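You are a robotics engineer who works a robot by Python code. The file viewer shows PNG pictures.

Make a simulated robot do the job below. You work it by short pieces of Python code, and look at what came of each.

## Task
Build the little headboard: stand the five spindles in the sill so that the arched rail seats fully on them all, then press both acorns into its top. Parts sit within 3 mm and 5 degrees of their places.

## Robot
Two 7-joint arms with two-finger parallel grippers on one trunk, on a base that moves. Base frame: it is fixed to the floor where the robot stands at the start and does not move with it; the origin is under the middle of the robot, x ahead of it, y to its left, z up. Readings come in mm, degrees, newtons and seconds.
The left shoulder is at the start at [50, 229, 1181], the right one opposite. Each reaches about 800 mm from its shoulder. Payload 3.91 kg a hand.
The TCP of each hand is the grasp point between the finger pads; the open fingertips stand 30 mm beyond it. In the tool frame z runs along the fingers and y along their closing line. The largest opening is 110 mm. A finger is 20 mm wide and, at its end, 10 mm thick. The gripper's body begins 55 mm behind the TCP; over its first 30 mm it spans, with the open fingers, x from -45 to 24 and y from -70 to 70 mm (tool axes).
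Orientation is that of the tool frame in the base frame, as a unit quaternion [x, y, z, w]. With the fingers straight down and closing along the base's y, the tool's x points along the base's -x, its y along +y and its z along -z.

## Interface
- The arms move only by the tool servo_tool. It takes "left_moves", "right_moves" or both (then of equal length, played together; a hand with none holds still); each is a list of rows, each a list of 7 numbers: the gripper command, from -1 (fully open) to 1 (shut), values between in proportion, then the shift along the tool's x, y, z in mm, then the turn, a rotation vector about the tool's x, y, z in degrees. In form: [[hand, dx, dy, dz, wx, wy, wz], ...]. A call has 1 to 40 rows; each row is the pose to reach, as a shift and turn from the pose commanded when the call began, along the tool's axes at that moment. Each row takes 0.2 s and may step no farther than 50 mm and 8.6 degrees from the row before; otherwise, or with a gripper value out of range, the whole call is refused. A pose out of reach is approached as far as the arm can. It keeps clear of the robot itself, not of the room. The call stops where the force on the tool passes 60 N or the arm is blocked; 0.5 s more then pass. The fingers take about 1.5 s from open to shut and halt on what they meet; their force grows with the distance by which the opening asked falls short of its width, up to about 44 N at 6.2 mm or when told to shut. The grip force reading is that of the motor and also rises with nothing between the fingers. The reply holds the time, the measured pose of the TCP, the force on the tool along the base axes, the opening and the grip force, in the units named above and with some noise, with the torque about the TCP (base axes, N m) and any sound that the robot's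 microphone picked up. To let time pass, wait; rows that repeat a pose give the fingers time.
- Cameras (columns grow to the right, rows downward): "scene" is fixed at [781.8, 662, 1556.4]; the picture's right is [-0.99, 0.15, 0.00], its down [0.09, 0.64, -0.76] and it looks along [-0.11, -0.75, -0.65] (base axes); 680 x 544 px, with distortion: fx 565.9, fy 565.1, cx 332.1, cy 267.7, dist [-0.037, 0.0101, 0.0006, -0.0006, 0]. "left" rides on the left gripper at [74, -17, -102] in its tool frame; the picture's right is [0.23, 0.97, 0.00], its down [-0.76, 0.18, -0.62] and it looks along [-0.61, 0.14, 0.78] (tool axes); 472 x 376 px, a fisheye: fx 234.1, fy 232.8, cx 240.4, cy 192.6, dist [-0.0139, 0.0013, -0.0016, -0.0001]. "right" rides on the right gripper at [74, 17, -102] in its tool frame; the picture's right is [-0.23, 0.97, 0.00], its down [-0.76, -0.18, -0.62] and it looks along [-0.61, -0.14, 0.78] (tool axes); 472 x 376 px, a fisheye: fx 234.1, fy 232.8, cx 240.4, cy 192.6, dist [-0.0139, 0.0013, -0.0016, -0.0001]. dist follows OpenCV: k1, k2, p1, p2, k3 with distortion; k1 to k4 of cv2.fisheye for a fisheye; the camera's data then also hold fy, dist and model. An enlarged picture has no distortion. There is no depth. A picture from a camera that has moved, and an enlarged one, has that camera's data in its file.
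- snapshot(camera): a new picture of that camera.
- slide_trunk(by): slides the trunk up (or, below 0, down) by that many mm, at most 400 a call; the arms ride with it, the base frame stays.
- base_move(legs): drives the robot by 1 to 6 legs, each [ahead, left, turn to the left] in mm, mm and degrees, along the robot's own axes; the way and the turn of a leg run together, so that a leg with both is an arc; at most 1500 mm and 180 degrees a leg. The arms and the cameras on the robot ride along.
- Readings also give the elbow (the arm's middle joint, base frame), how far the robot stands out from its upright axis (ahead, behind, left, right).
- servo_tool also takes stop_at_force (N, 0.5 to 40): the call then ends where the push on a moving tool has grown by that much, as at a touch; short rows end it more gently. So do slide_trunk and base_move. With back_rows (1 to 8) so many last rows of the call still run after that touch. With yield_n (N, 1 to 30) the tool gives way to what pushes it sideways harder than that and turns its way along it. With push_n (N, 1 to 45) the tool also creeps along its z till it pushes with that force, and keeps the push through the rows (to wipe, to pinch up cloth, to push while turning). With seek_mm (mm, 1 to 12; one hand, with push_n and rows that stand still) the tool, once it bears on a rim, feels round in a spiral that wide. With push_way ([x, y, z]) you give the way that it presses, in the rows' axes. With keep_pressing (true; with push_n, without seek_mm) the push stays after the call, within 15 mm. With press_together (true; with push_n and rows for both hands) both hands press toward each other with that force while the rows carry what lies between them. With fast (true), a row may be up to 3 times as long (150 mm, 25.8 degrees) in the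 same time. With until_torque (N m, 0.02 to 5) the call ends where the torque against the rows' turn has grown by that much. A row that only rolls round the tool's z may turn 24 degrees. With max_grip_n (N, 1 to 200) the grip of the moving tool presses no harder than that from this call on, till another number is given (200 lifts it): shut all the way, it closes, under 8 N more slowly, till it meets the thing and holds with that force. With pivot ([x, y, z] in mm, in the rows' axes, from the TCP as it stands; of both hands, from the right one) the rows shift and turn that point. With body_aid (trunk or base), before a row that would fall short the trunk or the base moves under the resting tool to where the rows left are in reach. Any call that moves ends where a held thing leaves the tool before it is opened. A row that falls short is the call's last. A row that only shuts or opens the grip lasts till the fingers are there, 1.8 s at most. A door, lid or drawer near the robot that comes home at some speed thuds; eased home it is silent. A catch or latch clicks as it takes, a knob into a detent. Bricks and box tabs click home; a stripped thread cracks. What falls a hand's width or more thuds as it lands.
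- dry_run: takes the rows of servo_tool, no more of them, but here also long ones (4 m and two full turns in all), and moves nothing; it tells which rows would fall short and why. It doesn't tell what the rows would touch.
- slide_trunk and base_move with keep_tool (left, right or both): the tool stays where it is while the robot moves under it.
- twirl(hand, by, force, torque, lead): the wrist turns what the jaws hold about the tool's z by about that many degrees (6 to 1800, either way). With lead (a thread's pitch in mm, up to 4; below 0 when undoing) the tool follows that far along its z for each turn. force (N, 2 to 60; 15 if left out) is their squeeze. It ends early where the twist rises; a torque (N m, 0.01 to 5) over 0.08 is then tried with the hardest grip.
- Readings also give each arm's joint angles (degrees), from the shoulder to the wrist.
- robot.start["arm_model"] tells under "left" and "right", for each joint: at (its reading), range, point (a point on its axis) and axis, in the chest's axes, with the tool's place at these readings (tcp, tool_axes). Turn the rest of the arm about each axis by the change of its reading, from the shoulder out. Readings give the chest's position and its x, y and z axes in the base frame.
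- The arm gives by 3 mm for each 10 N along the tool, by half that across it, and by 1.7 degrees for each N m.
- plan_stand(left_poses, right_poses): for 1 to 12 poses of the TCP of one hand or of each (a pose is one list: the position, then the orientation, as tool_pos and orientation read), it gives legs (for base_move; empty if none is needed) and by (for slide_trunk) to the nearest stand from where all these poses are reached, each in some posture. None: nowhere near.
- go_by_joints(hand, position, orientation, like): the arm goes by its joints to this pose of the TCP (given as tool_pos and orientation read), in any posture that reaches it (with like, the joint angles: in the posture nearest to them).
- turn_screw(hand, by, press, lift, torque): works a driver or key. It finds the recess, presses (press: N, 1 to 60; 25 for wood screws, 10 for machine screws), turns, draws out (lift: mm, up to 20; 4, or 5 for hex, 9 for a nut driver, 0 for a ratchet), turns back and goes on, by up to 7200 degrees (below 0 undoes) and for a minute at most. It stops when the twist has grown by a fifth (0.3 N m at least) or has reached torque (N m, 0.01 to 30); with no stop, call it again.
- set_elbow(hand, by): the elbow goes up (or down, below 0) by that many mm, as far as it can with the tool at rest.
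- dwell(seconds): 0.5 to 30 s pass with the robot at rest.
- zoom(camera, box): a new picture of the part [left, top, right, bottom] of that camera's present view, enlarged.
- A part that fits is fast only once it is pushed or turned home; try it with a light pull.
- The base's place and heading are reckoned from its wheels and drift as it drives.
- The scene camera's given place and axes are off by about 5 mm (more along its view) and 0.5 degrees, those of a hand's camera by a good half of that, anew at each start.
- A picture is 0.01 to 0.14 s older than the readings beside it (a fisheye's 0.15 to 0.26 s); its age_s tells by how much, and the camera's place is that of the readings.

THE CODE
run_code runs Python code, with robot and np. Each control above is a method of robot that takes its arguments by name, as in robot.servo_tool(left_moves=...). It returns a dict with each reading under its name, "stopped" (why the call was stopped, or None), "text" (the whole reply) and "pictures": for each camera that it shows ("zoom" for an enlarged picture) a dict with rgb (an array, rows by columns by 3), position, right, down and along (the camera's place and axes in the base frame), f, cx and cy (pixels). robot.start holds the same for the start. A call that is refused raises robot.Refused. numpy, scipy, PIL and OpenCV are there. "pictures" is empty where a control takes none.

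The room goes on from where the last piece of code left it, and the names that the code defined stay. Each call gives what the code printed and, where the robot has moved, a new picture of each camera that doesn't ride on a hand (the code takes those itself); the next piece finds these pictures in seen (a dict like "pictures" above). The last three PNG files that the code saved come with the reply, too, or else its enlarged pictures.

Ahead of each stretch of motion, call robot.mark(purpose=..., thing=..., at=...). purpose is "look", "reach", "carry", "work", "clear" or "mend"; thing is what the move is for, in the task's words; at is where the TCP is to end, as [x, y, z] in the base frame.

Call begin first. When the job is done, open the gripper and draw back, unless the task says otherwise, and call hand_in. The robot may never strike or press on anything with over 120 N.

Request:
begin()

```text
The code runs in /workdir/runs/start0.
time: 0.0
left_tool_pos: [459.8, -5.2, 1160.2]
left_orientation: [0.0, 1.0, 0.0, 0.0]
left_ft_force: [0.4, -0.1, -0.2]
left_moment: [0.0, 0.04, -0.02]
left_gripper_width: 110.2
left_grasp_force: 0.0
left_joint angles: [110.1, 10.0, -86.6, 77.1, -72.0, 100.8, -110.5]
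left_elbow: [340.2, 262.5, 1287.0]
right_tool_pos: [353.2, -394.5, 1111.9]
right_orientation: [0.001, 1.0, 0.0, 0.0]
right_ft_force: [0.2, 0.2, -0.1]
right_moment: [-0.01, -0.04, 0.03]
right_gripper_width: 110.4
right_grasp_force: 0.1
right_joint angles: [-6.8, 109.4, 17.9, 113.7, -68.2, 91.6, -151.7]
right_elbow: [84.5, -519.2, 1286.0]
trunk travel left (down, up): [-401.0, 102.0]
robot x, y, heading: [1.1, 1.5, -0.1]
stands out: [505.0, 295.0, 323.0, 590.0]
chest position: [0.5, -0.9, 1180.8]
chest axes: [[1.0, 0.0, 0.0], [0.0, 1.0, 0.0], [0.0, 0.0, 1.0]]
at 0 s; pictures: scene
```

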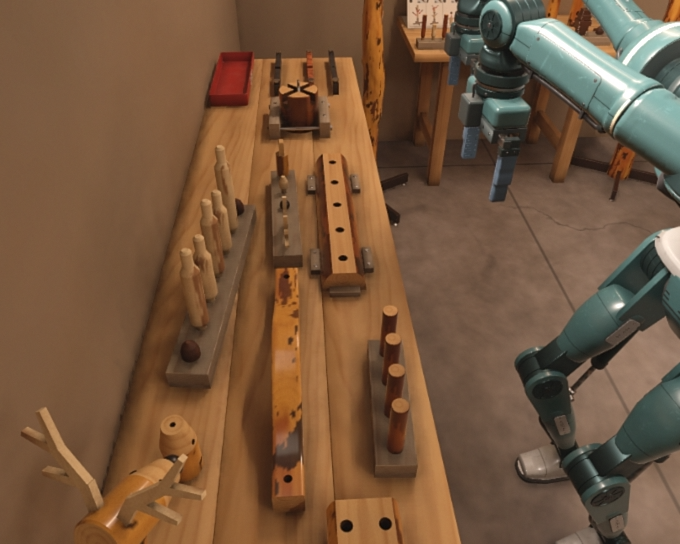

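```python
from PIL import Image
import cv2
print({k:v for k,v in robot.start.items() if k not in('pictures','text')})
def save(p,name,scale=1):
    im=Image.fromarray(p['rgb'])
    if scale!=1: im=im.resize((int(im.width*scale),int(im.height*scale)),Image.LANCZOS)
    im.save(name)
s=robot.snapshot(camera='scene')['pictures']['scene']
print({k:v for k,v in s.items() if k!='rgb'})
save(s,'s.png',2)
l=robot.snapshot(camera='left')['pictures']['left']; save(l,'l.png',2)
r=robot.snapshot(camera='right')['pictures']['right']; save(r,'r.png',2)
print({k:v for k,v in l.items() if k!='rgb'})
```

```text
{'stopped': None, 'time': 0.0, 'left_tool_pos': [459.8, -5.2, 1160.2], 'left_orientation': [0.0, 1.0, 0.0, 0.0], 'left_ft_force': [0.4, -0.1, -0.2], 'left_moment': [0.0, 0.04, -0.02], 'left_gripper_width': 110.2, 'left_grasp_force': 0.0, 'left_joint angles': [110.1, 10.0, -86.6, 77.1, -72.0, 100.8, -110.5], 'left_elbow': [340.2, 262.5, 1287.0], 'right_tool_pos': [353.2, -394.5, 1111.9], 'right_orientation': [0.001, 1.0, 0.0, 0.0], 'right_ft_force': [0.2, 0.2, -0.1], 'right_moment': [-0.01, -0.04, 0.03], 'right_gripper_width': 110.4, 'right_grasp_force': 0.1, 'right_joint angles': [-6.8, 109.4, 17.9, 113.7, -68.2, 91.6, -151.7], 'right_elbow': [84.5, -519.2, 1286.0], 'trunk travel left (down, up)': [-401.0, 102.0], 'robot x, y, heading': [1.1, 1.5, -0.1], 'stands out': [505.0, 295.0, 323.0, 590.0], 'chest position': [0.5, -0.9, 1180.8], 'chest axes': [[1.0, 0.0, 0.0], [0.0, 1.0, 0.0], [0.0, 0.0, 1.0]], 'arm_model': {'left': {'at': [110.06, 9.97, -86.56, 77.14, -72.0, 100.81, -110.51], 'range': [[-66.0, 170.0], [-23.0, 147.0], [-147.0, 147.0], [2.0, 144.0], [-164.0, 164.0], [-115.0, 115.0], [-172.0, 172.0]], 'point': [[50.0, 164.6, 0.0], [50.0, 229.0, 0.0], [136.0, 245.1, 31.4], [339.6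, 263.0, 107.1], [390.1, 182.5, 131.2], [460.3, -5.2, 169.5], [460.3, -5.2, 114.5]], 'axis': [[0.0, -1.0, 0.0], [-0.3431, 0.0, 0.9393], [-0.9251, -0.1732, -0.3379], [0.3522, -0.059, -0.9341], [-0.3442, 0.9199, -0.1879], [0.9366, 0.3505, 0.0002], [-0.0003, 0.0003, 1.0]], 'slides': [False, False, False, False, False, False, False], 'tcp': [460.4, -5.2, -20.5], 'tool_axes': [[-1.0, -0.0002, -0.0003], [-0.0002, 1.0, -0.0003], [0.0003, -0.0003, -1.0]]}, 'right': {'at': [-6.8, 109.38, 17.87, 113.74, -68.16, 91.57, -151.7], 'range': [[-66.0, 170.0], [-23.0, 147.0], [-147.0, 147.0], [2.0, 144.0], [-164.0, 164.0], [-115.0, 115.0], [-172.0, 172.0]], 'point': [[50.0, -164.6, 0.0], [50.0, -229.0, 0.0], [53.7, -316.7, 30.6], [81.8, -519.4, 105.6], [174.9, -490.5, 115.7], [354.6, -394.0, 121.3], [354.6, -394.0, 66.3]], 'axis': [[0.0, -1.0, 0.0], [-0.993, 0.0, 0.1184], [0.0393, -0.9434, 0.3295], [-0.1984, 0.3158, 0.9279], [0.8807, 0.4729, 0.0274], [-0.4731, 0.881, -0.0001], [0.0, -0.0002, -1.0]], 'slides': [False, False, False, False, False, False, False], 'tcp': [354.6, -394.0, -68.7], 'tool_axes': [[-1.0, 0.0011, 0.0], [0.0011, 1.0, -0.0002], [0.0, -0.0002, -1.0]]}}}
{'position': array([ 781.8,  662. , 1556.4]), 'right': array([-0.9892,  0.1463,  0.    ]), 'down': array([ 0.0945,  0.6394, -0.763 ]), 'along': array([-0.1116, -0.7548, -0.6464]), 'f': 565.9, 'cx': 332.1, 'cy': 267.7, 'fy': 565.1, 'dist': array([-0.037 ,  0.0101,  0.0006, -0.0006,  0.    ]), 'model': 'radial', 'age_s': 0.098}
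{'position': array([ 387.5,  -23. , 1261.8]), 'right': array([-2.281e-01,  9.736e-01, -9.000e-04]), 'down': array([0.762 , 0.179 , 0.6224]), 'along': array([ 0.6061,  0.1413, -0.7827]), 'f': 234.1, 'cx': 240.4, 'cy': 192.6, 'fy': 232.8, 'dist': array([-0.0139,  0.0013, -0.0016, -0.0001]), 'model': 'fisheye', 'age_s': 0.197}
at 0 s; pictures: s.png, l.png, r.png
```

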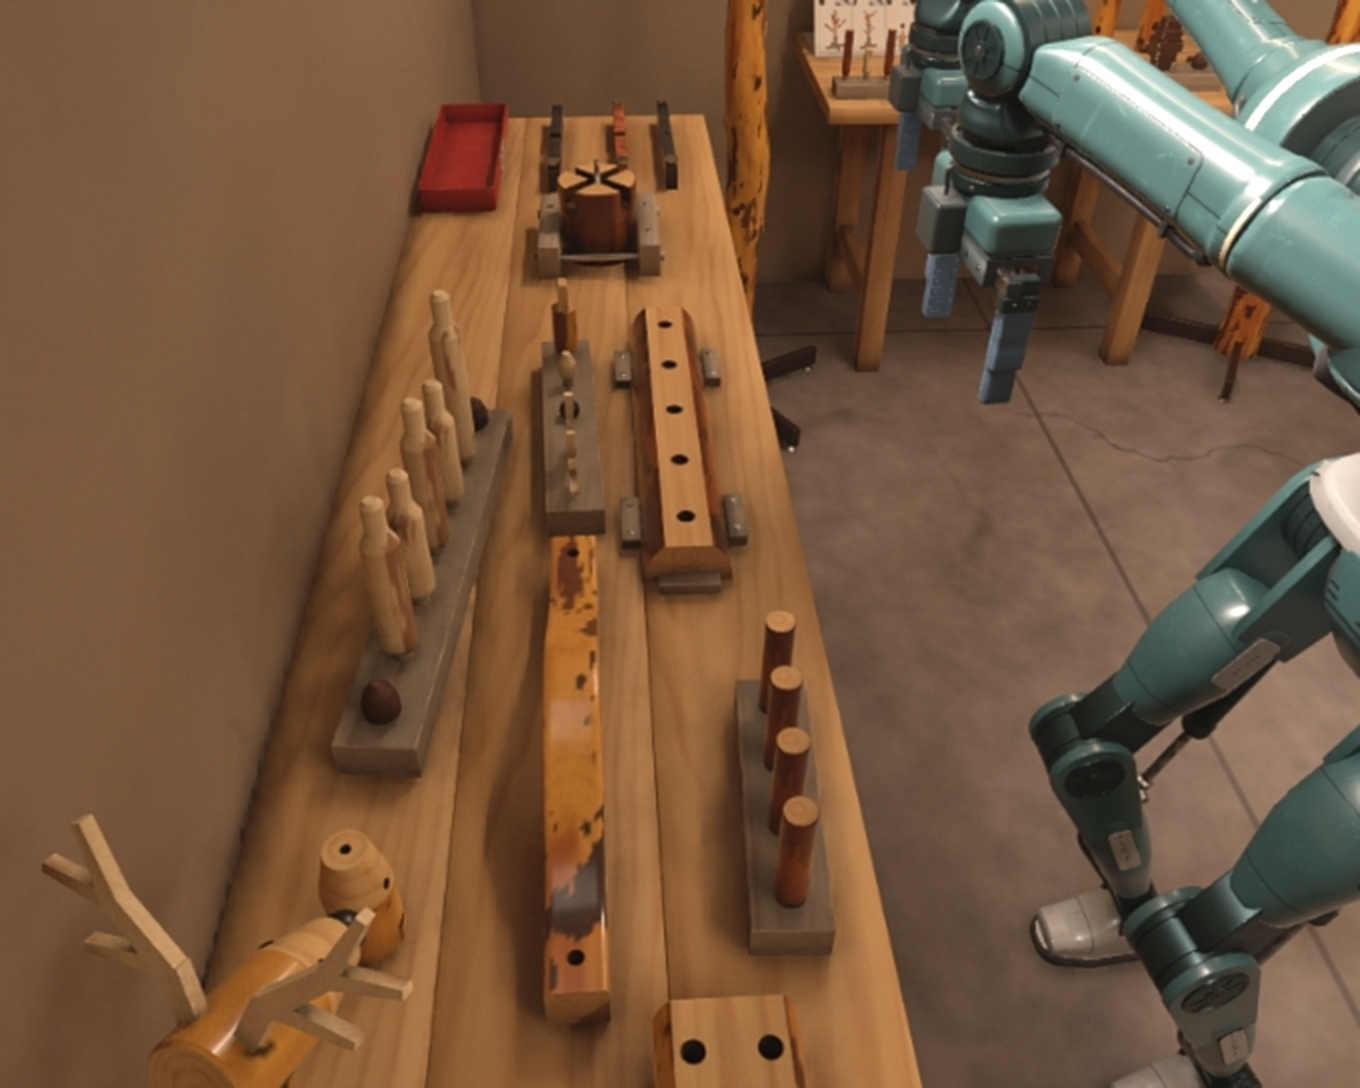

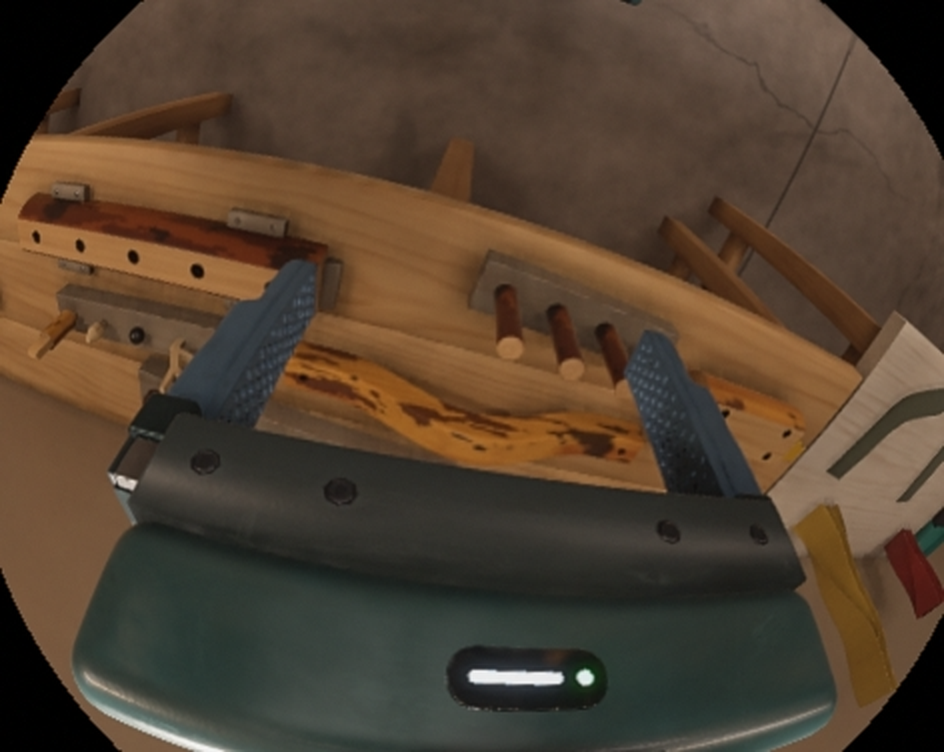

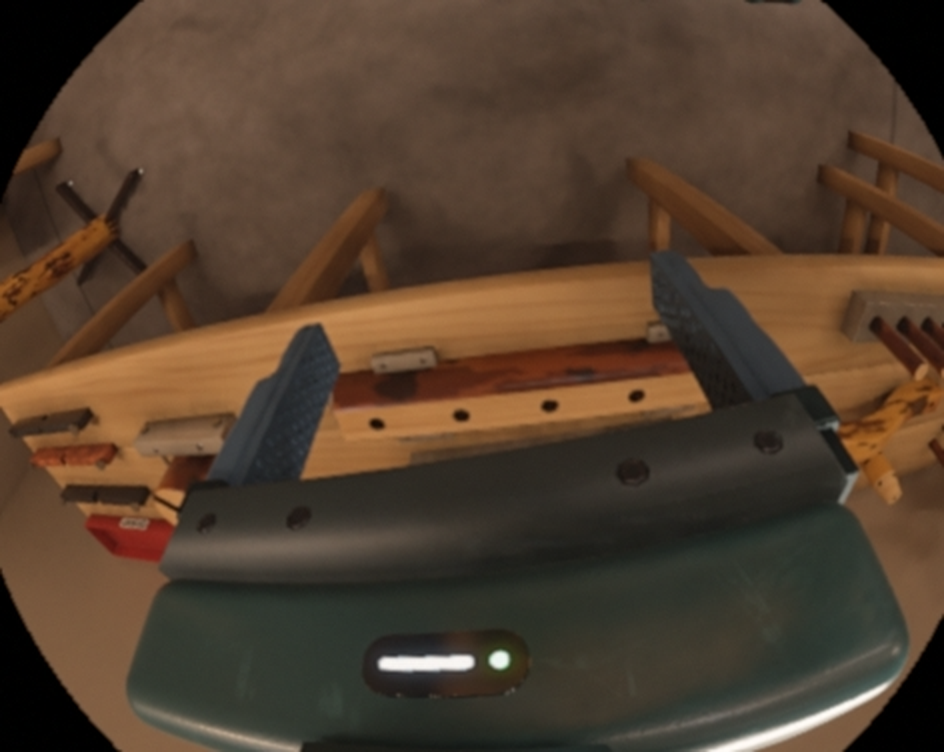

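```python
S0=s;L0=l;R0=r
def zoom(cam,box,name=None):
    p=robot.zoom(camera=cam,box=box)['pictures']['zoom']
    if name: save(p,name)
    return p
z1=zoom('scene',[130,130,330,400],'z1.png')
print({k:v for k,v in z1.items() if k!='rgb'}, z1['rgb'].shape)
z2=zoom('scene',[250,130,410,310],'z2.png')
z3=zoom('scene',[220,250,380,530],'z3.png')
```

```text
{'position': array([ 781.8,  662. , 1556.4]), 'right': array([-0.9892,  0.1463,  0.    ]), 'down': array([ 0.0945,  0.6394, -0.763 ]), 'along': array([-0.1116, -0.7548, -0.6464]), 'f': 1134.2, 'cx': 545.8, 'cy': 278.2, 'age_s': 0.098} (545, 680, 3)
at 0 s; pictures: z1.png, z2.png, z3.png
```

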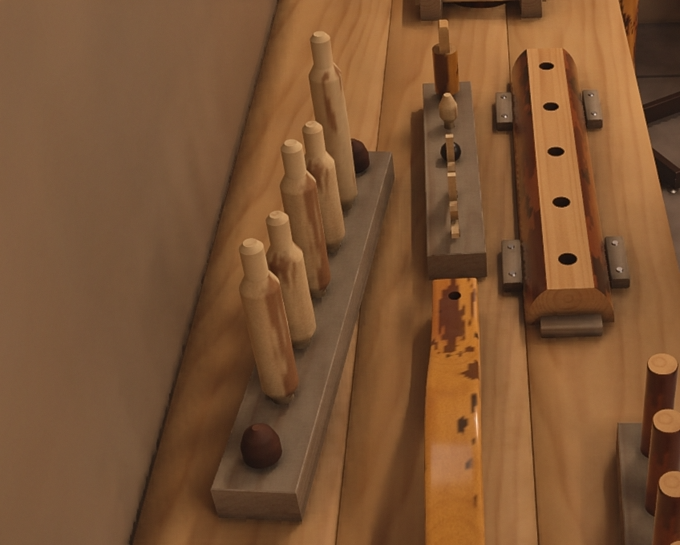

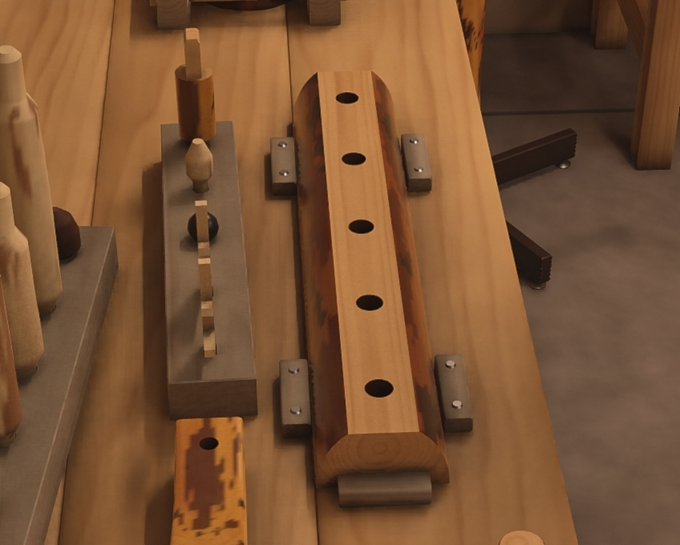

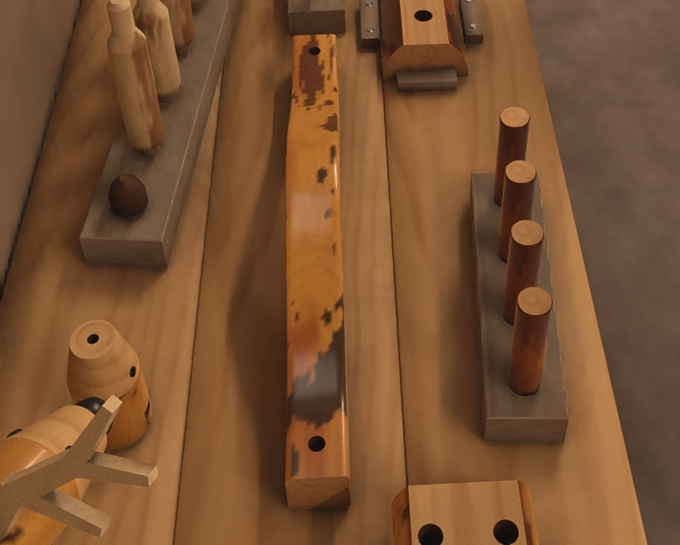

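```python
from scipy.spatial.transform import Rotation as Rot
def ray(p,u,v):
    f=p['f'];fy=p.get('fy',f)
    K=np.array([[f,0,p['cx']],[0,fy,p['cy']],[0,0,1.]])
    pt=np.array([[[u,v]]],float)
    m=p.get('model')
    if m=='fisheye': x,y=cv2.fisheye.undistortPoints(pt,K,np.array(p['dist'],float).reshape(4,1))[0,0]
    elif m=='radial': x,y=cv2.undistortPoints(pt,K,np.array(p['dist'],float))[0,0]
    else: x,y=(u-p['cx'])/f,(v-p['cy'])/fy
    d=x*np.array(p['right'])+y*np.array(p['down'])+np.array(p['along'])
    return np.array(p['position'],float),d/np.linalg.norm(d)
def proj(p,X):
    d=np.array(X,float)-p['position']
    c=np.array([d@p['right'],d@p['down'],d@p['along']])
    f=p['f'];fy=p.get('fy',f)
    K=np.array([[f,0,p['cx']],[0,fy,p['cy']],[0,0,1.]])
    m=p.get('model')
    if m=='fisheye': return cv2.fisheye.projectPoints(c.reshape(1,1,3),np.zeros(3),np.zeros(3),K,np.array(p['dist'],float).reshape(4,1))[0][0,0]
    if m=='radial': return cv2.projectPoints(c.reshape(1,1,3),np.zeros(3),np.zeros(3),K,np.array(p['dist'],float))[0][0,0]
    return np.array([p['cx']+f*c[0]/c[2],p['cy']+fy*c[1]/c[2]])
def tri(*obs):
    A=np.zeros((3,3));b=np.zeros(3);rs=[]
    for p,u,v in obs:
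        o,d=ray(p,u,v);M=np.eye(3)-np.outer(d,d);A+=M;b+=M@o;rs.append((o,M))
    X=np.linalg.solve(A,b)
    return X.round(1),[round(float(np.linalg.norm(M@(X-o))),1) for o,M in rs]
def onz(p,u,v,z):
    o,d=ray(p,u,v);return (o+d*(z-o[2])/d[2]).round(1)
zl1=zoom('left',[0,70,180,210],'z1.png')
zl2=zoom('left',[130,120,340,260],'z2.png')
zr1=zoom('right',[150,140,370,250],'z3.png')
print(zl1['rgb'].shape)
```

```text
(472, 472, 3)
at 0 s; pictures: z1.png, z2.png, z3.png
```

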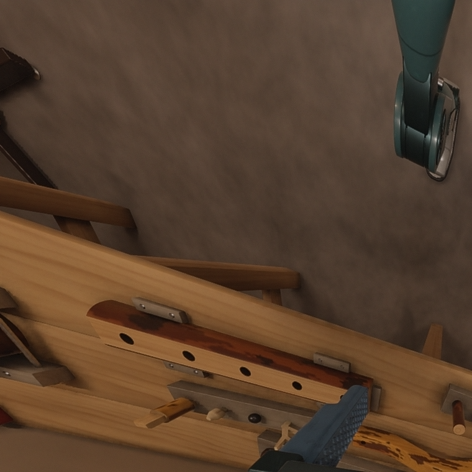

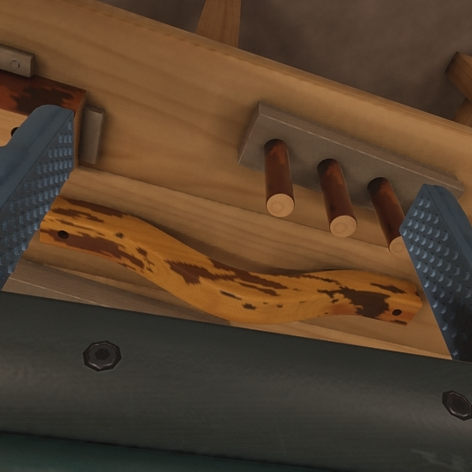

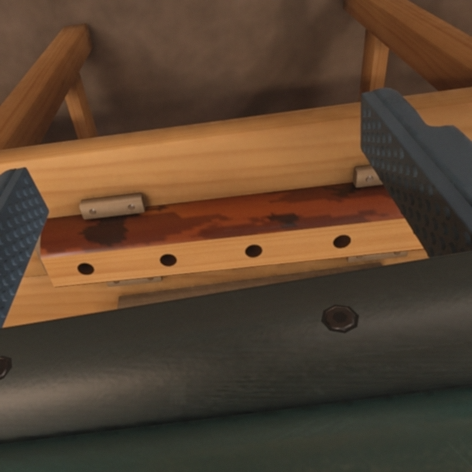

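```python
def blob(p,u,v,r=14,frac=0.5):
    g=p['rgb'].astype(float)[...,0]
    u0,v0=int(round(u)),int(round(v))
    x0,y0=max(u0-r,0),max(v0-r,0)
    w=g[y0:v0+r+1,x0:u0+r+1]
    lo=w[max(v0-y0-3,0):v0-y0+4,max(u0-x0-3,0):u0-x0+4].min(); hi=np.percentile(w,75)
    m=(w<lo+(hi-lo)*frac).astype(np.uint8)
    n,lab,st,c=cv2.connectedComponentsWithStats(m)
    k=min(range(1,n),key=lambda i:np.hypot(*(c[i]-[u0-x0,v0-y0])))
    return (p,c[k][0]+x0,c[k][1]+y0),st[k][2:]
hs=[(347,97),(353,158),(361,226),(369,302),(379,388)]
hl=[(127,339),(188,356),(245,372),(297,386)]
hr=[(86,269),(168,260),(253,251),(342,241)]
for i in range(4):
    a,sa=blob(z2,*hs[i],r=20);b,sb=blob(zl1,*hl[i]);c,sc=blob(zr1,*hr[i])
    print(tri(a,b,c),tri(b,c),sa,sb,sc)
a,sa=blob(z2,*hs[4],r=22);print(a[1:],sa)
a=blob(z3,314,50)[0];b=blob(zl2,63,234,r=7)[0];print(tri(a,b))
a=blob(z3,317,443)[0];b=blob(zl2,397,312,r=7)[0];print(tri(a,b))
```

```text
(array([ 598.9, -570.4,  844.8]), [1.9, 1.7, 2.7]) (array([ 600. , -571.5,  842.2]), [1.9, 1.9]) [ 22  12 199] [14 12 89] [ 16  12 147]
(array([ 607.2, -476.2,  844.6]), [1.9, 1.4, 2.6]) (array([ 607.9, -476.5,  842.5]), [1.7, 1.7]) [ 24  12 232] [12 10 77] [ 16  12 151]
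(array([ 615.6, -381.7,  844.6]), [2.0, 1.2, 2.6]) (array([ 616. , -381.5,  842.9]), [1.7, 1.7]) [ 25  14 275] [11  9 66] [ 17  12 160]
(array([ 624. , -287.2,  844.6]), [2.2, 1.0, 2.6]) (array([ 624.1, -286.7,  843.1]), [1.6, 1.6]) [ 27  16 332] [10  8 58] [ 18  13 176]
(np.float64(378.56), np.float64(387.8875)) [ 28  18 400]
(array([ 752.9, -155.4,  842.1]), [0.5, 0.5])
(array([781.6, 261.4, 844.6]), [2.1, 2.1])
at 0 s; pictures: none, as the robot has not moved
```

```python
za=zoom('scene',[160,230,250,340],'z1.png')
zb=zoom('scene',[180,135,270,280],'z2.png')
zc=zoom('left',[170,160,290,250],'z3.png')
```

```text
at 0 s; pictures: z1.png, z2.png, z3.png
```

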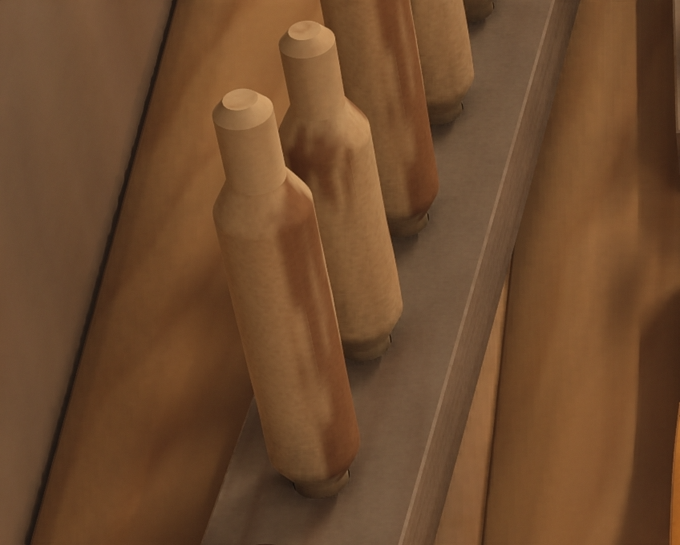

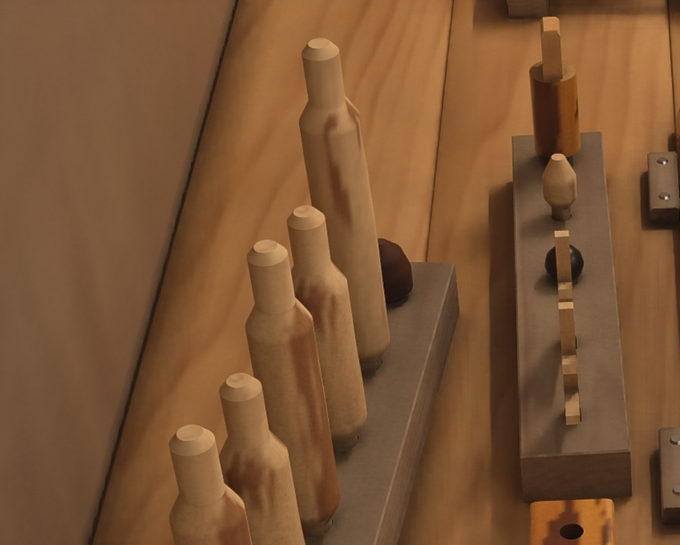

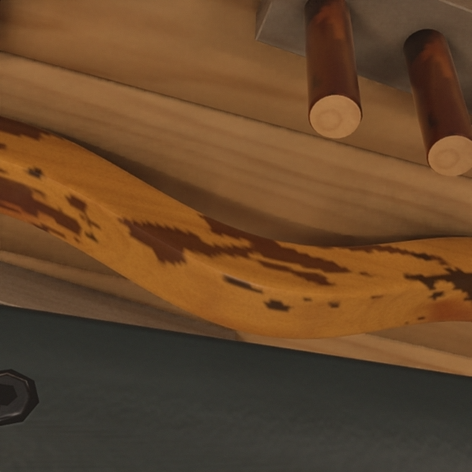

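```python
X,e=tri((z3,471,174),(zl2,238,163));print('legrack top',X,e)
def vert(p,u,v,xy):
    o,d=ray(p,u,v);t=((np.array(xy[:2])-o[:2])@d[:2])/(d[:2]@d[:2]);P=o+t*d
    return P.round(1)
zt=X[2]
c=onz(z3,486,418,zt);print(c,vert(z3,485,441,c))
c=onz(z3,567,418,zt);print(c,vert(z3,564,441,c))
for zr in (zt,):
  c=onz(z3,80,236,zr);print('rack',c,vert(z3,85,263,c))
  c=onz(z3,163,243,zr);print('rack',c,vert(z3,167,267,c))
  print(onz(zb,456,265,zr))
  for p,b,t in [(za,(321,482),(240,98)),(za,(366,345),(305,29)),(zb,(316,523),(265,246)),(zb,(343,440),(305,211)),(zb,(369,364),(319,44))]:
    c=onz(p,*b,zr);print(c,vert(p,*t,c))
```

```text
legrack top [623.2  18.  832.5] [1.9, 1.9]
[659.7 251.3 832.5] [658.9 251.5 800.9]
[601.6 259.8 832.5] [600.8 260.1 800.9]
rack [963.5  37.  832.5] [965.7  37.7 797.5]
rack [894.2  54.8 832.5] [895.3  55.  800.9]
[ 796.6 -426.9  832.5]
[909.  -56.1 832.5] [ 908.5  -56.2 1007.1]
[ 894.3 -125.5  832.5] [ 894.4 -125.5  981.1]
[ 879.6 -196.7  832.5] [ 881.1 -196.5 1005. ]
[ 865.4 -264.7  832.5] [ 866.5 -264.6  980. ]
[ 850.4 -332.9  832.5] [ 852.7 -332.7 1035.9]
at 0 s; pictures: none, as the robot has not moved
```

```python
print('edge',onz(S0,352,58,801),onz(S0,400,265,801),onz(S0,459,540,801))
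print('wall',onz(S0,208,108,801),onz(S0,110,470,801))
print('toe R',onz(S0,516,465,20),'knee',onz(S0,516,370,450))
print('legs',onz(L0,229,71,0),onz(R0,188,95,0),onz(R0,317,80,0),onz(L0,113,50,0),onz(L0,333,109,0),onz(L0,358,100,0))
print('acorns',onz(z3,128,197,846),onz(zb,391,272,846))
q=[0,1,0,0]
def Q(yaw,pitch=0): # fingers down, turned about z by yaw
    return (Rot.from_euler('z',yaw,degrees=True)*Rot.from_euler('y',-pitch,degrees=True)*Rot.from_quat([0,1,0,0]))
P=[[909,-56,960]+list(Q(-12).as_quat()),[850,-333,1060]+list(Q(-12).as_quat()),[599,-570,950]+list(Q(-5).as_quat()),[632,-193,950]+list(Q(-5).as_quat()),[923,13,860]+list(Q(-12).as_quat()),[767,53,890]+list(Q(86).as_quat()),[615,-382,1080]+list(Q(85).as_quat())]
print(robot.plan_stand(right_poses=P)['text'])
print(robot.plan_stand(left_poses=P)['text'])
zoom('scene',[440,200,680,544],'z1.png')
zoom('scene',[400,0,680,224],'z2.png');
```

```text
edge [  401.8 -1402.3   801. ] [ 510.5 -208.   801. ] [566.7 357.1 801. ]
wall [  921.4 -1040.8   801. ] [1039.1  185.2  801. ]
toe R [ 105.8 -147.3   20. ] knee [ 193.3 -170.4  450. ]
legs [583.3 -39.4   0. ] [ 515.5 -715.6    0. ] [577.  -33.3   0. ] [ 535.9 -715.9    0. ] [633.6 586.4   0. ] [524.2 719.1   0. ]
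acorns [922.7  11.4 846. ] [ 834.9 -404.8  846. ]
legs: [[225.0, 0.0, 0.0], [0.0, 0.0, 60.0]]
by: -100.0
legs: [[300.0, -225.0, 0.0], [0.0, 0.0, -30.0]]
by: 0.0
at 0 s; pictures: scene, z1.png, z2.png
```

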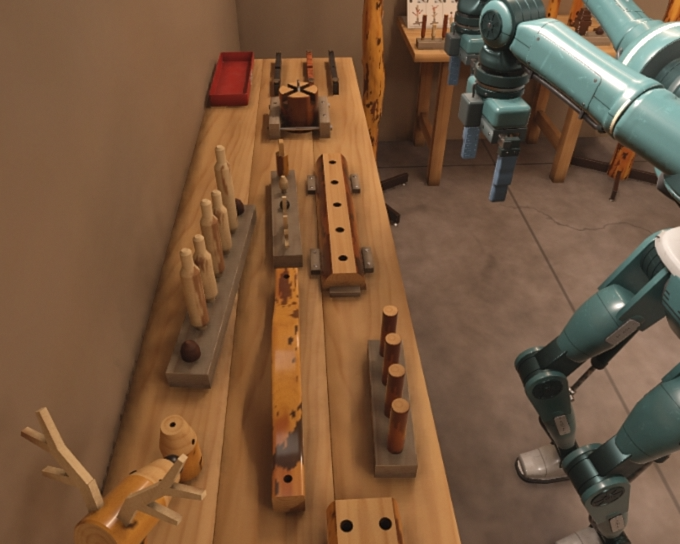

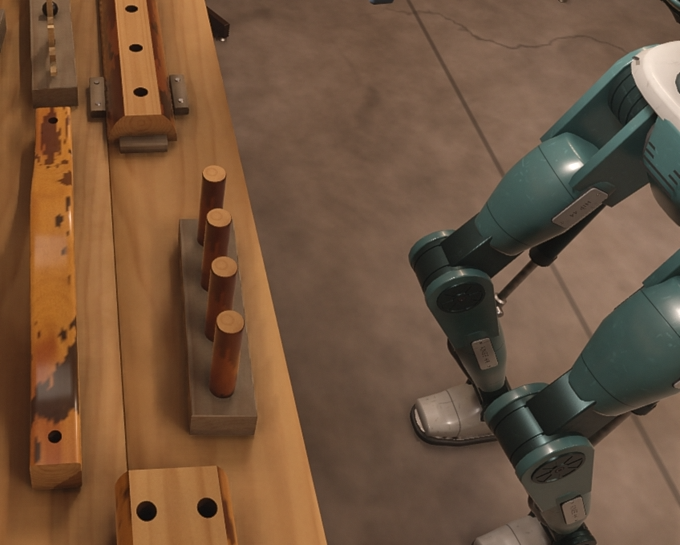

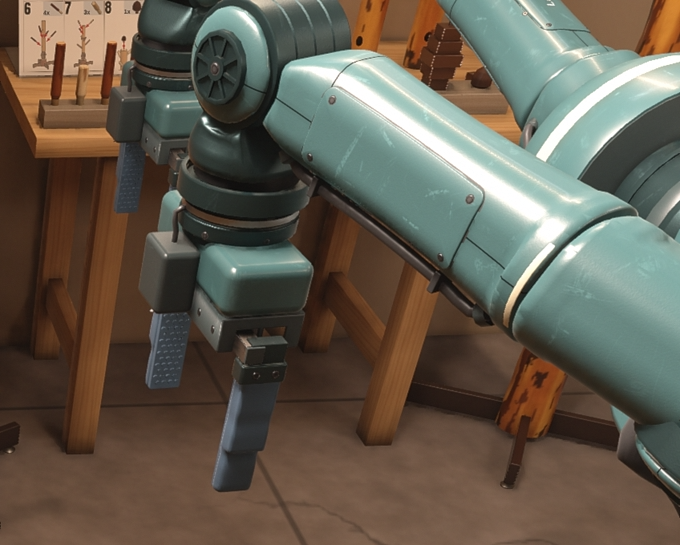

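```python
from scipy.optimize import least_squares
AM=robot.start['arm_model']
def fk(h,q):
    m=AM[h];R=np.eye(3);t=np.zeros(3);el=None
    for i in range(7):
        a=np.array(m['axis'][i]);a/=np.linalg.norm(a);p=np.array(m['point'][i])
        if i==3: el=R@p+t
        Ri=Rot.from_rotvec(a*np.radians(q[i]-m['at'][i])).as_matrix()
        t=R@(p-Ri@p)+t;R=R@Ri
    return R@np.array(m['tcp'])+t,R@np.array(m['tool_axes']).T,el
def ik(h,pos,R,stand,q0=None):
    bx,by,th,cz=stand;Rb=Rot.from_euler('z',th,degrees=True).as_matrix()
    p=Rb.T@(np.array(pos,float)-[bx,by,cz]);Rt=Rb.T@R.as_matrix()
    rg=np.array(AM[h]['range']);mid=rg.mean(1);hw=(rg[:,1]-rg[:,0])/2
    def f(q):
        x,Rr,_=fk(h,q)
        return np.r_[x-p,200*Rot.from_matrix(Rr@Rt.T).as_rotvec(),1.0*((q-mid)/hw)**4]
    q0=np.clip(AM[h]['at'] if q0 is None else q0,rg[:,0]+1,rg[:,1]-1)
    s=least_squares(f,q0,bounds=(rg[:,0],rg[:,1]),max_nfev=100)
    return s.x.round(0),round(np.linalg.norm(s.fun[:6]),1),(Rb@fk(h,s.x)[2]+[bx,by,cz]).round(0)
T=[('sp1',[909,-56,960],-12),('sp5',[850,-333,1060],-12),('h1',[599,-570,950],-5),('h5',[632,-193,950],-5),('h5up',[632,-193,1050],-5),('acA',[923,13,860],-12),('rail+',[767,53,890],86),('set+',[615,-382,1100],85),('rail-',[767,53,890],-94),('set-',[615,-382,1100],-95),('sp1_90',[909,-56,960],78),('sp5_90',[850,-333,1060],78),('h1_90',[599,-570,950],78),('h5_90',[632,-193,950],78)]
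for st in [(240,0,30,1130),(320,0,0,1130)]:
    print(st)
    for n,p,y in T:
        q0=np.array(AM['right']['at']);q0[6]=-60
        print(n,*ik('right',p,Q(y),st,q0))
```

```text
(240, 0, 30, 1130)
sp1 [ -60.  139.   37.   69.  -56.   71. -126.] 0.0 [ 683. -234. 1237.]
sp5 [  -1.  113.   -6.   80.  -66.   88. -150.] 0.0 [ 559. -409. 1251.]
h1 [  79.  140.  -89.  103.  -90.   82. -172.] 45.8 [ 316. -470. 1175.]
h5 [ -43.   72.   52.  142.  -92.  105. -106.] 0.0 [ 508. -456. 1063.]
h5up [  37.  120.  -22.  137.  -61.   84. -114.] 0.0 [ 471. -446. 1260.]
acA [ -66.  147.   28.   72.  -50.   49. -123.] 38.4 [ 694. -188. 1222.]
rail+ [ -66.  143.   48.  104.  -83.   60. -172.] 31.0 [ 693. -207. 1222.]
set+ [  75.  114.  -41.  142.  -66.  115. -172.] 168.2 [ 448. -477. 1174.]
rail- [-65. 145.  44.  97. -70.  59.  -9.] 0.0 [ 692. -198. 1228.]
set- [ 69. 138. -52. 120. -64. 101. -65.] 0.0 [ 334. -463. 1222.]
sp1_90 [ -60.  130.   47.   94.  -90.   68. -172.] 90.6 [ 675. -278. 1222.]
sp5_90 [  -8.  147.  -46.  116. -113.    3. -172.] 144.0 [ 530. -306. 1378.]
h1_90 [ -20.  136.  -95.   94. -148.  -48. -165.] 0.0 [ 574. -336. 1327.]
h5_90 [ -66.   85.   70.  144.  -90.   99. -172.] 37.5 [ 549. -445. 1120.]
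(320, 0, 0, 1130)
sp1 [ -66.  147.   61.   93.  -72.   56. -115.] 107.7 [ 620. -383. 1231.]
sp5 [ -52.  137.   48.   76.  -60.   85. -146.] 0.0 [ 565. -428. 1268.]
h1 [ -66.   73.   74.  106.  -97.   99. -172.] 18.1 [ 307. -531. 1096.]
h5 [ -46.  133.   44.  136.  -77.   63. -101.] 0.0 [ 540. -446. 1274.]
h5up [ -34.  130.   53.  132.  -58.   77. -109.] 0.0 [ 499. -456. 1298.]
acA [ -66.  147.   52.  101.  -76.   37. -109.] 184.0 [ 620. -385. 1228.]
rail+ [ -66.  147.   59.  121.  -94.   42. -172.] 147.9 [ 620. -384. 1230.]
set+ [ -66.  106.  103.  138.  -65.  115. -172.] 134.3 [ 461. -522. 1175.]
rail- [-66. 147.  59. 116. -81.  43.  -9.] 143.9 [ 620. -384. 1230.]
set- [ 19. 122.  -4. 122. -55.  87. -60.] 0.0 [ 335. -492. 1292.]
sp1_90 [ -66.  147.   61.  104.  -94.   52. -172.] 130.2 [ 620. -383. 1231.]
sp5_90 [ -28.  147.   14.  117.  -98.   37. -172.] 146.6 [ 511. -394. 1353.]
h1_90 [ -28.  147.  -53.   99. -164.  -42. -150.] 27.2 [ 497. -411. 1347.]
h5_90 [ -66.  127.   66.  139.  -86.   78. -172.] 19.2 [ 558. -465. 1205.]
at 0 s; pictures: none, as the robot has not moved
```

```python
def ikm(h,pos,R,st):
    best=None;rg=np.array(AM[h]['range'])
    for q7 in (-100,20,120):
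        r=ik(h,pos,R,st,np.array([70,40,-50,90,-60,95,q7.__float__()]))
        mg=np.minimum(r[0]-rg[:,0],rg[:,1]-r[0]).min()
        sc=r[1]*10-mg
        if best is None or sc<best[0]: best=(sc,r,mg)
    return (*best[1],best[2])
for st in [(240,0,30,1180),(320,0,10,1180)]:
    print(st)
    for n,p,y in T[:10]:
        print(n,*ikm('right',p,Q(y),st))
for st in [(320,-330,-5,1180),(330,-200,-5,1180)]:
    print(st)
    for n,p,y in T[:10]:
        print(n,*ikm('left',p,Q(y),st))
```

```text
(240, 0, 30, 1180)
sp1 [  91.   51.  -98.   69.  -87.   84. -120.] 0.0 [ 695. -265. 1181.] 31.0
sp5 [  87.   89.  -74.   83.  -92.  103. -145.] 0.0 [ 573. -430. 1184.] 12.0
h1 [-16. 130. -92.  94.  28.  40. 102.] 0.0 [ 565. -365. 1358.] 17.0
h5 [  22.  111.  -42.  142.  -92.   63. -104.] 0.0 [ 526. -440. 1276.] 2.0
h5up [  36.  117.  -32.  141.  -71.   78. -111.] 0.0 [ 484. -449. 1296.] 3.0
acA [  78.   34.  -92.   49.  -92.   76. -123.] 0.0 [ 703. -179. 1122.] 39.0
rail+ [  64.   43.  -72.   94. -109.   91.  172.] 0.0 [ 685. -236. 1080.] 0.0
set+ [ 73. 138. -62. 124. -71.  96. 115.] 0.0 [ 329. -468. 1252.] 9.0
rail- [ 82.  44. -97.  94. -97.  78.  -5.] 0.0 [ 701. -233. 1145.] 37.0
set- [ 74. 138. -62. 124. -71.  96. -65.] 0.0 [ 330. -468. 1250.] 9.0
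(320, 0, 10, 1180)
sp1 [  92.   25. -100.   69.  -85.   82. -115.] 0.0 [ 713. -281. 1188.] 33.0
sp5 [ 110.   68. -104.   90.  -83.   95. -137.] 0.0 [ 584. -470. 1222.] 20.0
h1 [-10. 136. -65. 105. -14.  31. 134.] 0.0 [ 493. -434. 1386.] 11.0
h5 [ 84.  73. -95. 144. -99.  85. -94.] 0.0 [ 565. -485. 1168.] 0.0
h5up [114.  73. -99. 143. -75.  92. -95.] 0.0 [ 561. -485. 1222.] 1.0
acA [  79.    9.  -95.   46.  -93.   77. -120.] 0.0 [ 712. -190. 1117.] 32.0
rail+ [  62.   16.  -72.   90. -117.   99.  172.] 0.0 [ 688. -235. 1044.] 0.0
set+ [ 49. 126. -40. 132. -63.  86. 120.] 0.0 [ 336. -492. 1304.] 12.0
rail- [  85.   17. -101.   90.  -95.   77.   -2.] 0.0 [ 717. -236. 1148.] 38.0
set- [ 51. 125. -40. 132. -64.  87. -60.] 0.0 [ 336. -495. 1298.] 12.0
(320, -330, -5, 1180)
sp1 [  91.   45.  -97.   70.  -87.   84. -162.] 0.0 [ 641.   77. 1180.] 10.0
sp5 [ 106.   13. -102.   72.  -73.   87. -131.] 0.0 [ 689.  -79. 1260.] 28.0
h1 [ 81. -23. -90.  76. -99.  91. -81.] 3.4 [ 651. -269. 1136.] 0.0
h5 [  92.   51. -102.  137.  -97.   82.  -94.] 0.0 [ 618.  104. 1185.] 7.0
h5up [ 114.   51. -101.  136.  -74.   85.  -97.] 0.0 [ 602.  105. 1263.] 8.0
acA [  51.   30.  -23.   54. -143.   99.  172.] 0.0 [ 624.   22. 1021.] 0.0
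rail+ [ 70.  76. -84. 100. -97.  77. -64.] 0.0 [ 504.  181. 1149.] 38.0
set+ [121.  11. -97. 112. -61.  79.   6.] 0.0 [ 657.  -88. 1338.] 32.0
rail- [ 69.  76. -83. 100. -98.  77. 116.] 0.0 [ 504.  181. 1149.] 38.0
set- [ 151.    0. -123.  112.  -30.   55.  162.] 0.0 [ 547. -135. 1447.] 10.0
(330, -200, -5, 1180)
sp1 [  92.   31.  -99.   72.  -86.   83. -146.] 0.0 [ 687.  143. 1186.] 26.0
sp5 [ 102.  -11.  -98.   45.  -74.   91. -131.] 0.0 [ 686.  -81. 1239.] 12.0
h1 [  79.  -23.  -90.   74. -102.   72.  -83.] 98.4 [ 659. -139. 1126.] 0.0
h5 [  96.   21. -104.  124.  -92.   77.  -77.] 0.0 [ 702.   91. 1208.] 20.0
h5up [ 114.   22. -100.  124.  -71.   78.  -82.] 0.0 [ 678.   99. 1297.] 20.0
acA [  79.   35.  -96.   64.  -93.   75. -157.] 0.0 [ 673.  161. 1128.] 15.0
rail+ [  77.   63.  -93.  110. -101.   79.  -41.] 0.0 [ 576.  277. 1143.] 34.0
set+ [119. -13. -94.  86. -61.  82.   6.] 0.0 [ 654.  -86. 1321.] 10.0
rail- [  74.   63.  -89.  110. -102.   80.  139.] 0.0 [ 574.  277. 1136.] 33.0
set- [ 141.  -18. -113.   86.  -32.   65.  169.] 0.0 [ 576. -105. 1401.] 3.0
at 0 s; pictures: none, as the robot has not moved
```

```python
T=[('sp1',[909,-56,965],0),('sp1up',[900,-56,1080],0),('sp5',[850,-333,1100],0),('h1',[599,-570,950],0),('h1up',[610,-560,1080],0),('h5',[632,-193,950],0),('h5up',[632,-193,1030],0),('acA',[923,12,862],25),('acB',[835,-405,862],0),('pA',[634,-174,1030],25),('pB',[597,-590,1030],0),('rail+',[767,53,890],86),('set+',[615,-382,1100],85)]
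for sh,th in [((375,-90),-25),((370,-90),-35)]:
    o=Rot.from_euler('z',th,degrees=True).apply([50,229,0])
    st=(round(sh[0]-o[0]),round(sh[1]-o[1]),th,1180);print(st)
    for n,p,y in T:
        print(n,*ik('left',p,Q(y),st,np.array([90,20,-90,80,-80,90,-110+y*1.])))
print(vert(z2,192,30,onz(z2,197,135,832)),vert(z2,201,203,onz(z2,206,297,832)),vert(z2,204,260,onz(z2,209,352,832)))
```

```text
(233, -276, -25, 1180)
sp1 [  90.   60.  -96.   65.  -88.   85. -150.] 0.0 [ 639.   74. 1179.]
sp1up [ 110.   60. -105.   66.  -82.   96. -150.] 0.0 [ 632.   76. 1235.]
sp5 [ 110.   27. -107.   61.  -71.   92. -123.] 0.0 [ 672.  -92. 1272.]
h1 [ 90.  -8. -98.  67. -87.  83. -81.] 0.0 [ 626. -273. 1178.]
h1up [ 109.   -6. -100.   66.  -67.   87.  -85.] 0.0 [ 616. -260. 1278.]
h5 [ 88.  68. -97. 133. -97.  84. -89.] 0.0 [ 617.  105. 1173.]
h5up [ 108.   67. -101.  133.  -81.   89.  -90.] 0.0 [ 612.  107. 1220.]
acA [  73.   59.  -87.   49.  -89.   75. -140.] 0.0 [ 637.   68. 1127.]
acB [  79.   15.  -95.   49.  -93.   77. -120.] 0.0 [ 671. -162. 1120.]
pA [ 108.   72. -100.  134.  -81.   91.  -68.] 0.0 [ 598.  124. 1212.]
pB [101. -12. -98.  60. -76.  87. -84.] 0.0 [ 607. -290. 1233.]
rail+ [  6.  94. -27.  98. -89.  68. -62.] 0.0 [ 521.  184. 1193.]
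set+ [ 119.   27. -103.  107.  -65.   84.    6.] 0.0 [ 655.  -85. 1315.]
(198, -249, -35, 1180)
sp1 [  89.   70.  -93.   63.  -88.   86. -151.] 0.0 [ 637.   70. 1176.]
sp1up [ 112.   69. -105.   64.  -85.   99. -151.] 0.0 [ 632.   72. 1224.]
sp5 [ 110.   36. -107.   60.  -74.   94. -123.] 0.0 [ 669.  -94. 1264.]
h1 [  91.    3. -100.   66.  -85.   82.  -82.] 0.0 [ 621. -273. 1182.]
h1up [ 109.    4. -103.   65.  -68.   87.  -86.] 0.0 [ 612. -259. 1276.]
h5 [ 82.  78. -90. 132. -97.  85. -90.] 0.0 [ 611.  106. 1168.]
h5up [105.  78. -98. 132. -83.  93. -90.] 0.0 [ 610.  106. 1200.]
acA [  68.   67.  -82.   46.  -87.   75. -141.] 0.0 [ 637.   61. 1130.]
acB [  79.   24.  -94.   47.  -92.   77. -121.] 0.0 [ 666. -166. 1121.]
pA [102.  82. -94. 133. -83.  95. -68.] 0.0 [ 596.  123. 1192.]
pB [ 101.   -2. -101.   59.  -75.   86.  -85.] 0.0 [ 602. -290. 1235.]
rail+ [ 24. 103. -55.  97. -80.  58. -63.] 0.0 [ 536.  167. 1235.]
set+ [ 119.   36. -105.  107.  -67.   87.    6.] 0.0 [ 657.  -84. 1301.]
[ 723.6 -554.1  926. ] [ 735.7 -330.5  911.7] [ 739.2 -266.5  908.8]
at 0 s; pictures: none, as the robot has not moved
```

```python
print('coat stand',onz(R0,52,113,40))
def zat(cam,X,half,name=None,base=None):
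    b=base or robot.snapshot(camera=cam)['pictures'][cam]
    u,v=proj(b,X);H,W=b['rgb'].shape[:2]
    hv=half*0.8 if cam=='scene' else half
    box=[max(0,u-half),max(0,v-hv),min(W,u+half),min(H,v+hv)]
    return zoom(cam,[int(round(x)) for x in box],name)
def sheet(ps,name,cols=3,sc=1.0):
    ims=[p['rgb'] if isinstance(p,dict) else p for p in ps]
    h=max(i.shape[0] for i in ims);w=max(i.shape[1] for i in ims);rows=-(-len(ims)//cols)
    o=np.zeros((rows*h,min(cols,len(ims))*w,3),np.uint8)
    for k,i in enumerate(ims): o[k//cols*h:k//cols*h+i.shape[0],k%cols*w:k%cols*w+i.shape[1]]=i
    save({'rgb':o},name,sc)
PT={'h1':[598.9,-570.4,844.7],'h2':[607.2,-476.2,844.7],'h3':[615.6,-381.7,844.7],'h4':[624,-287.2,844.7],'h5':[632.4,-192.7,844.7],
's1':[908.5,-56.2,1007],'s2':[894.4,-125.5,981],'s3':[881,-196.5,1005],'s4':[866.5,-264.6,980],'s5':[852.7,-332.7,1036],
'r1':[752.9,-155.4,842.1],'r2':[781.6,261.4,844.6],'aA':[922.7,11.4,846],'aB':[834.9,-404.8,846]}
SZ={k:zat('scene',v,56,base=S0) for k,v in PT.items()}
sheet([SZ[k] for k in('aA','aB','r1','r2')],'z1.png',2)
LZ0={k:zat('left',PT[k],30,base=L0) for k in('h1','h2','h3','h4','r1','r2')}
sheet(list(LZ0.values()),'z2.png')
```

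```text
coat stand [  269.4 -1624.6    40. ]
at 0 s; pictures: z1.png, z2.png
```

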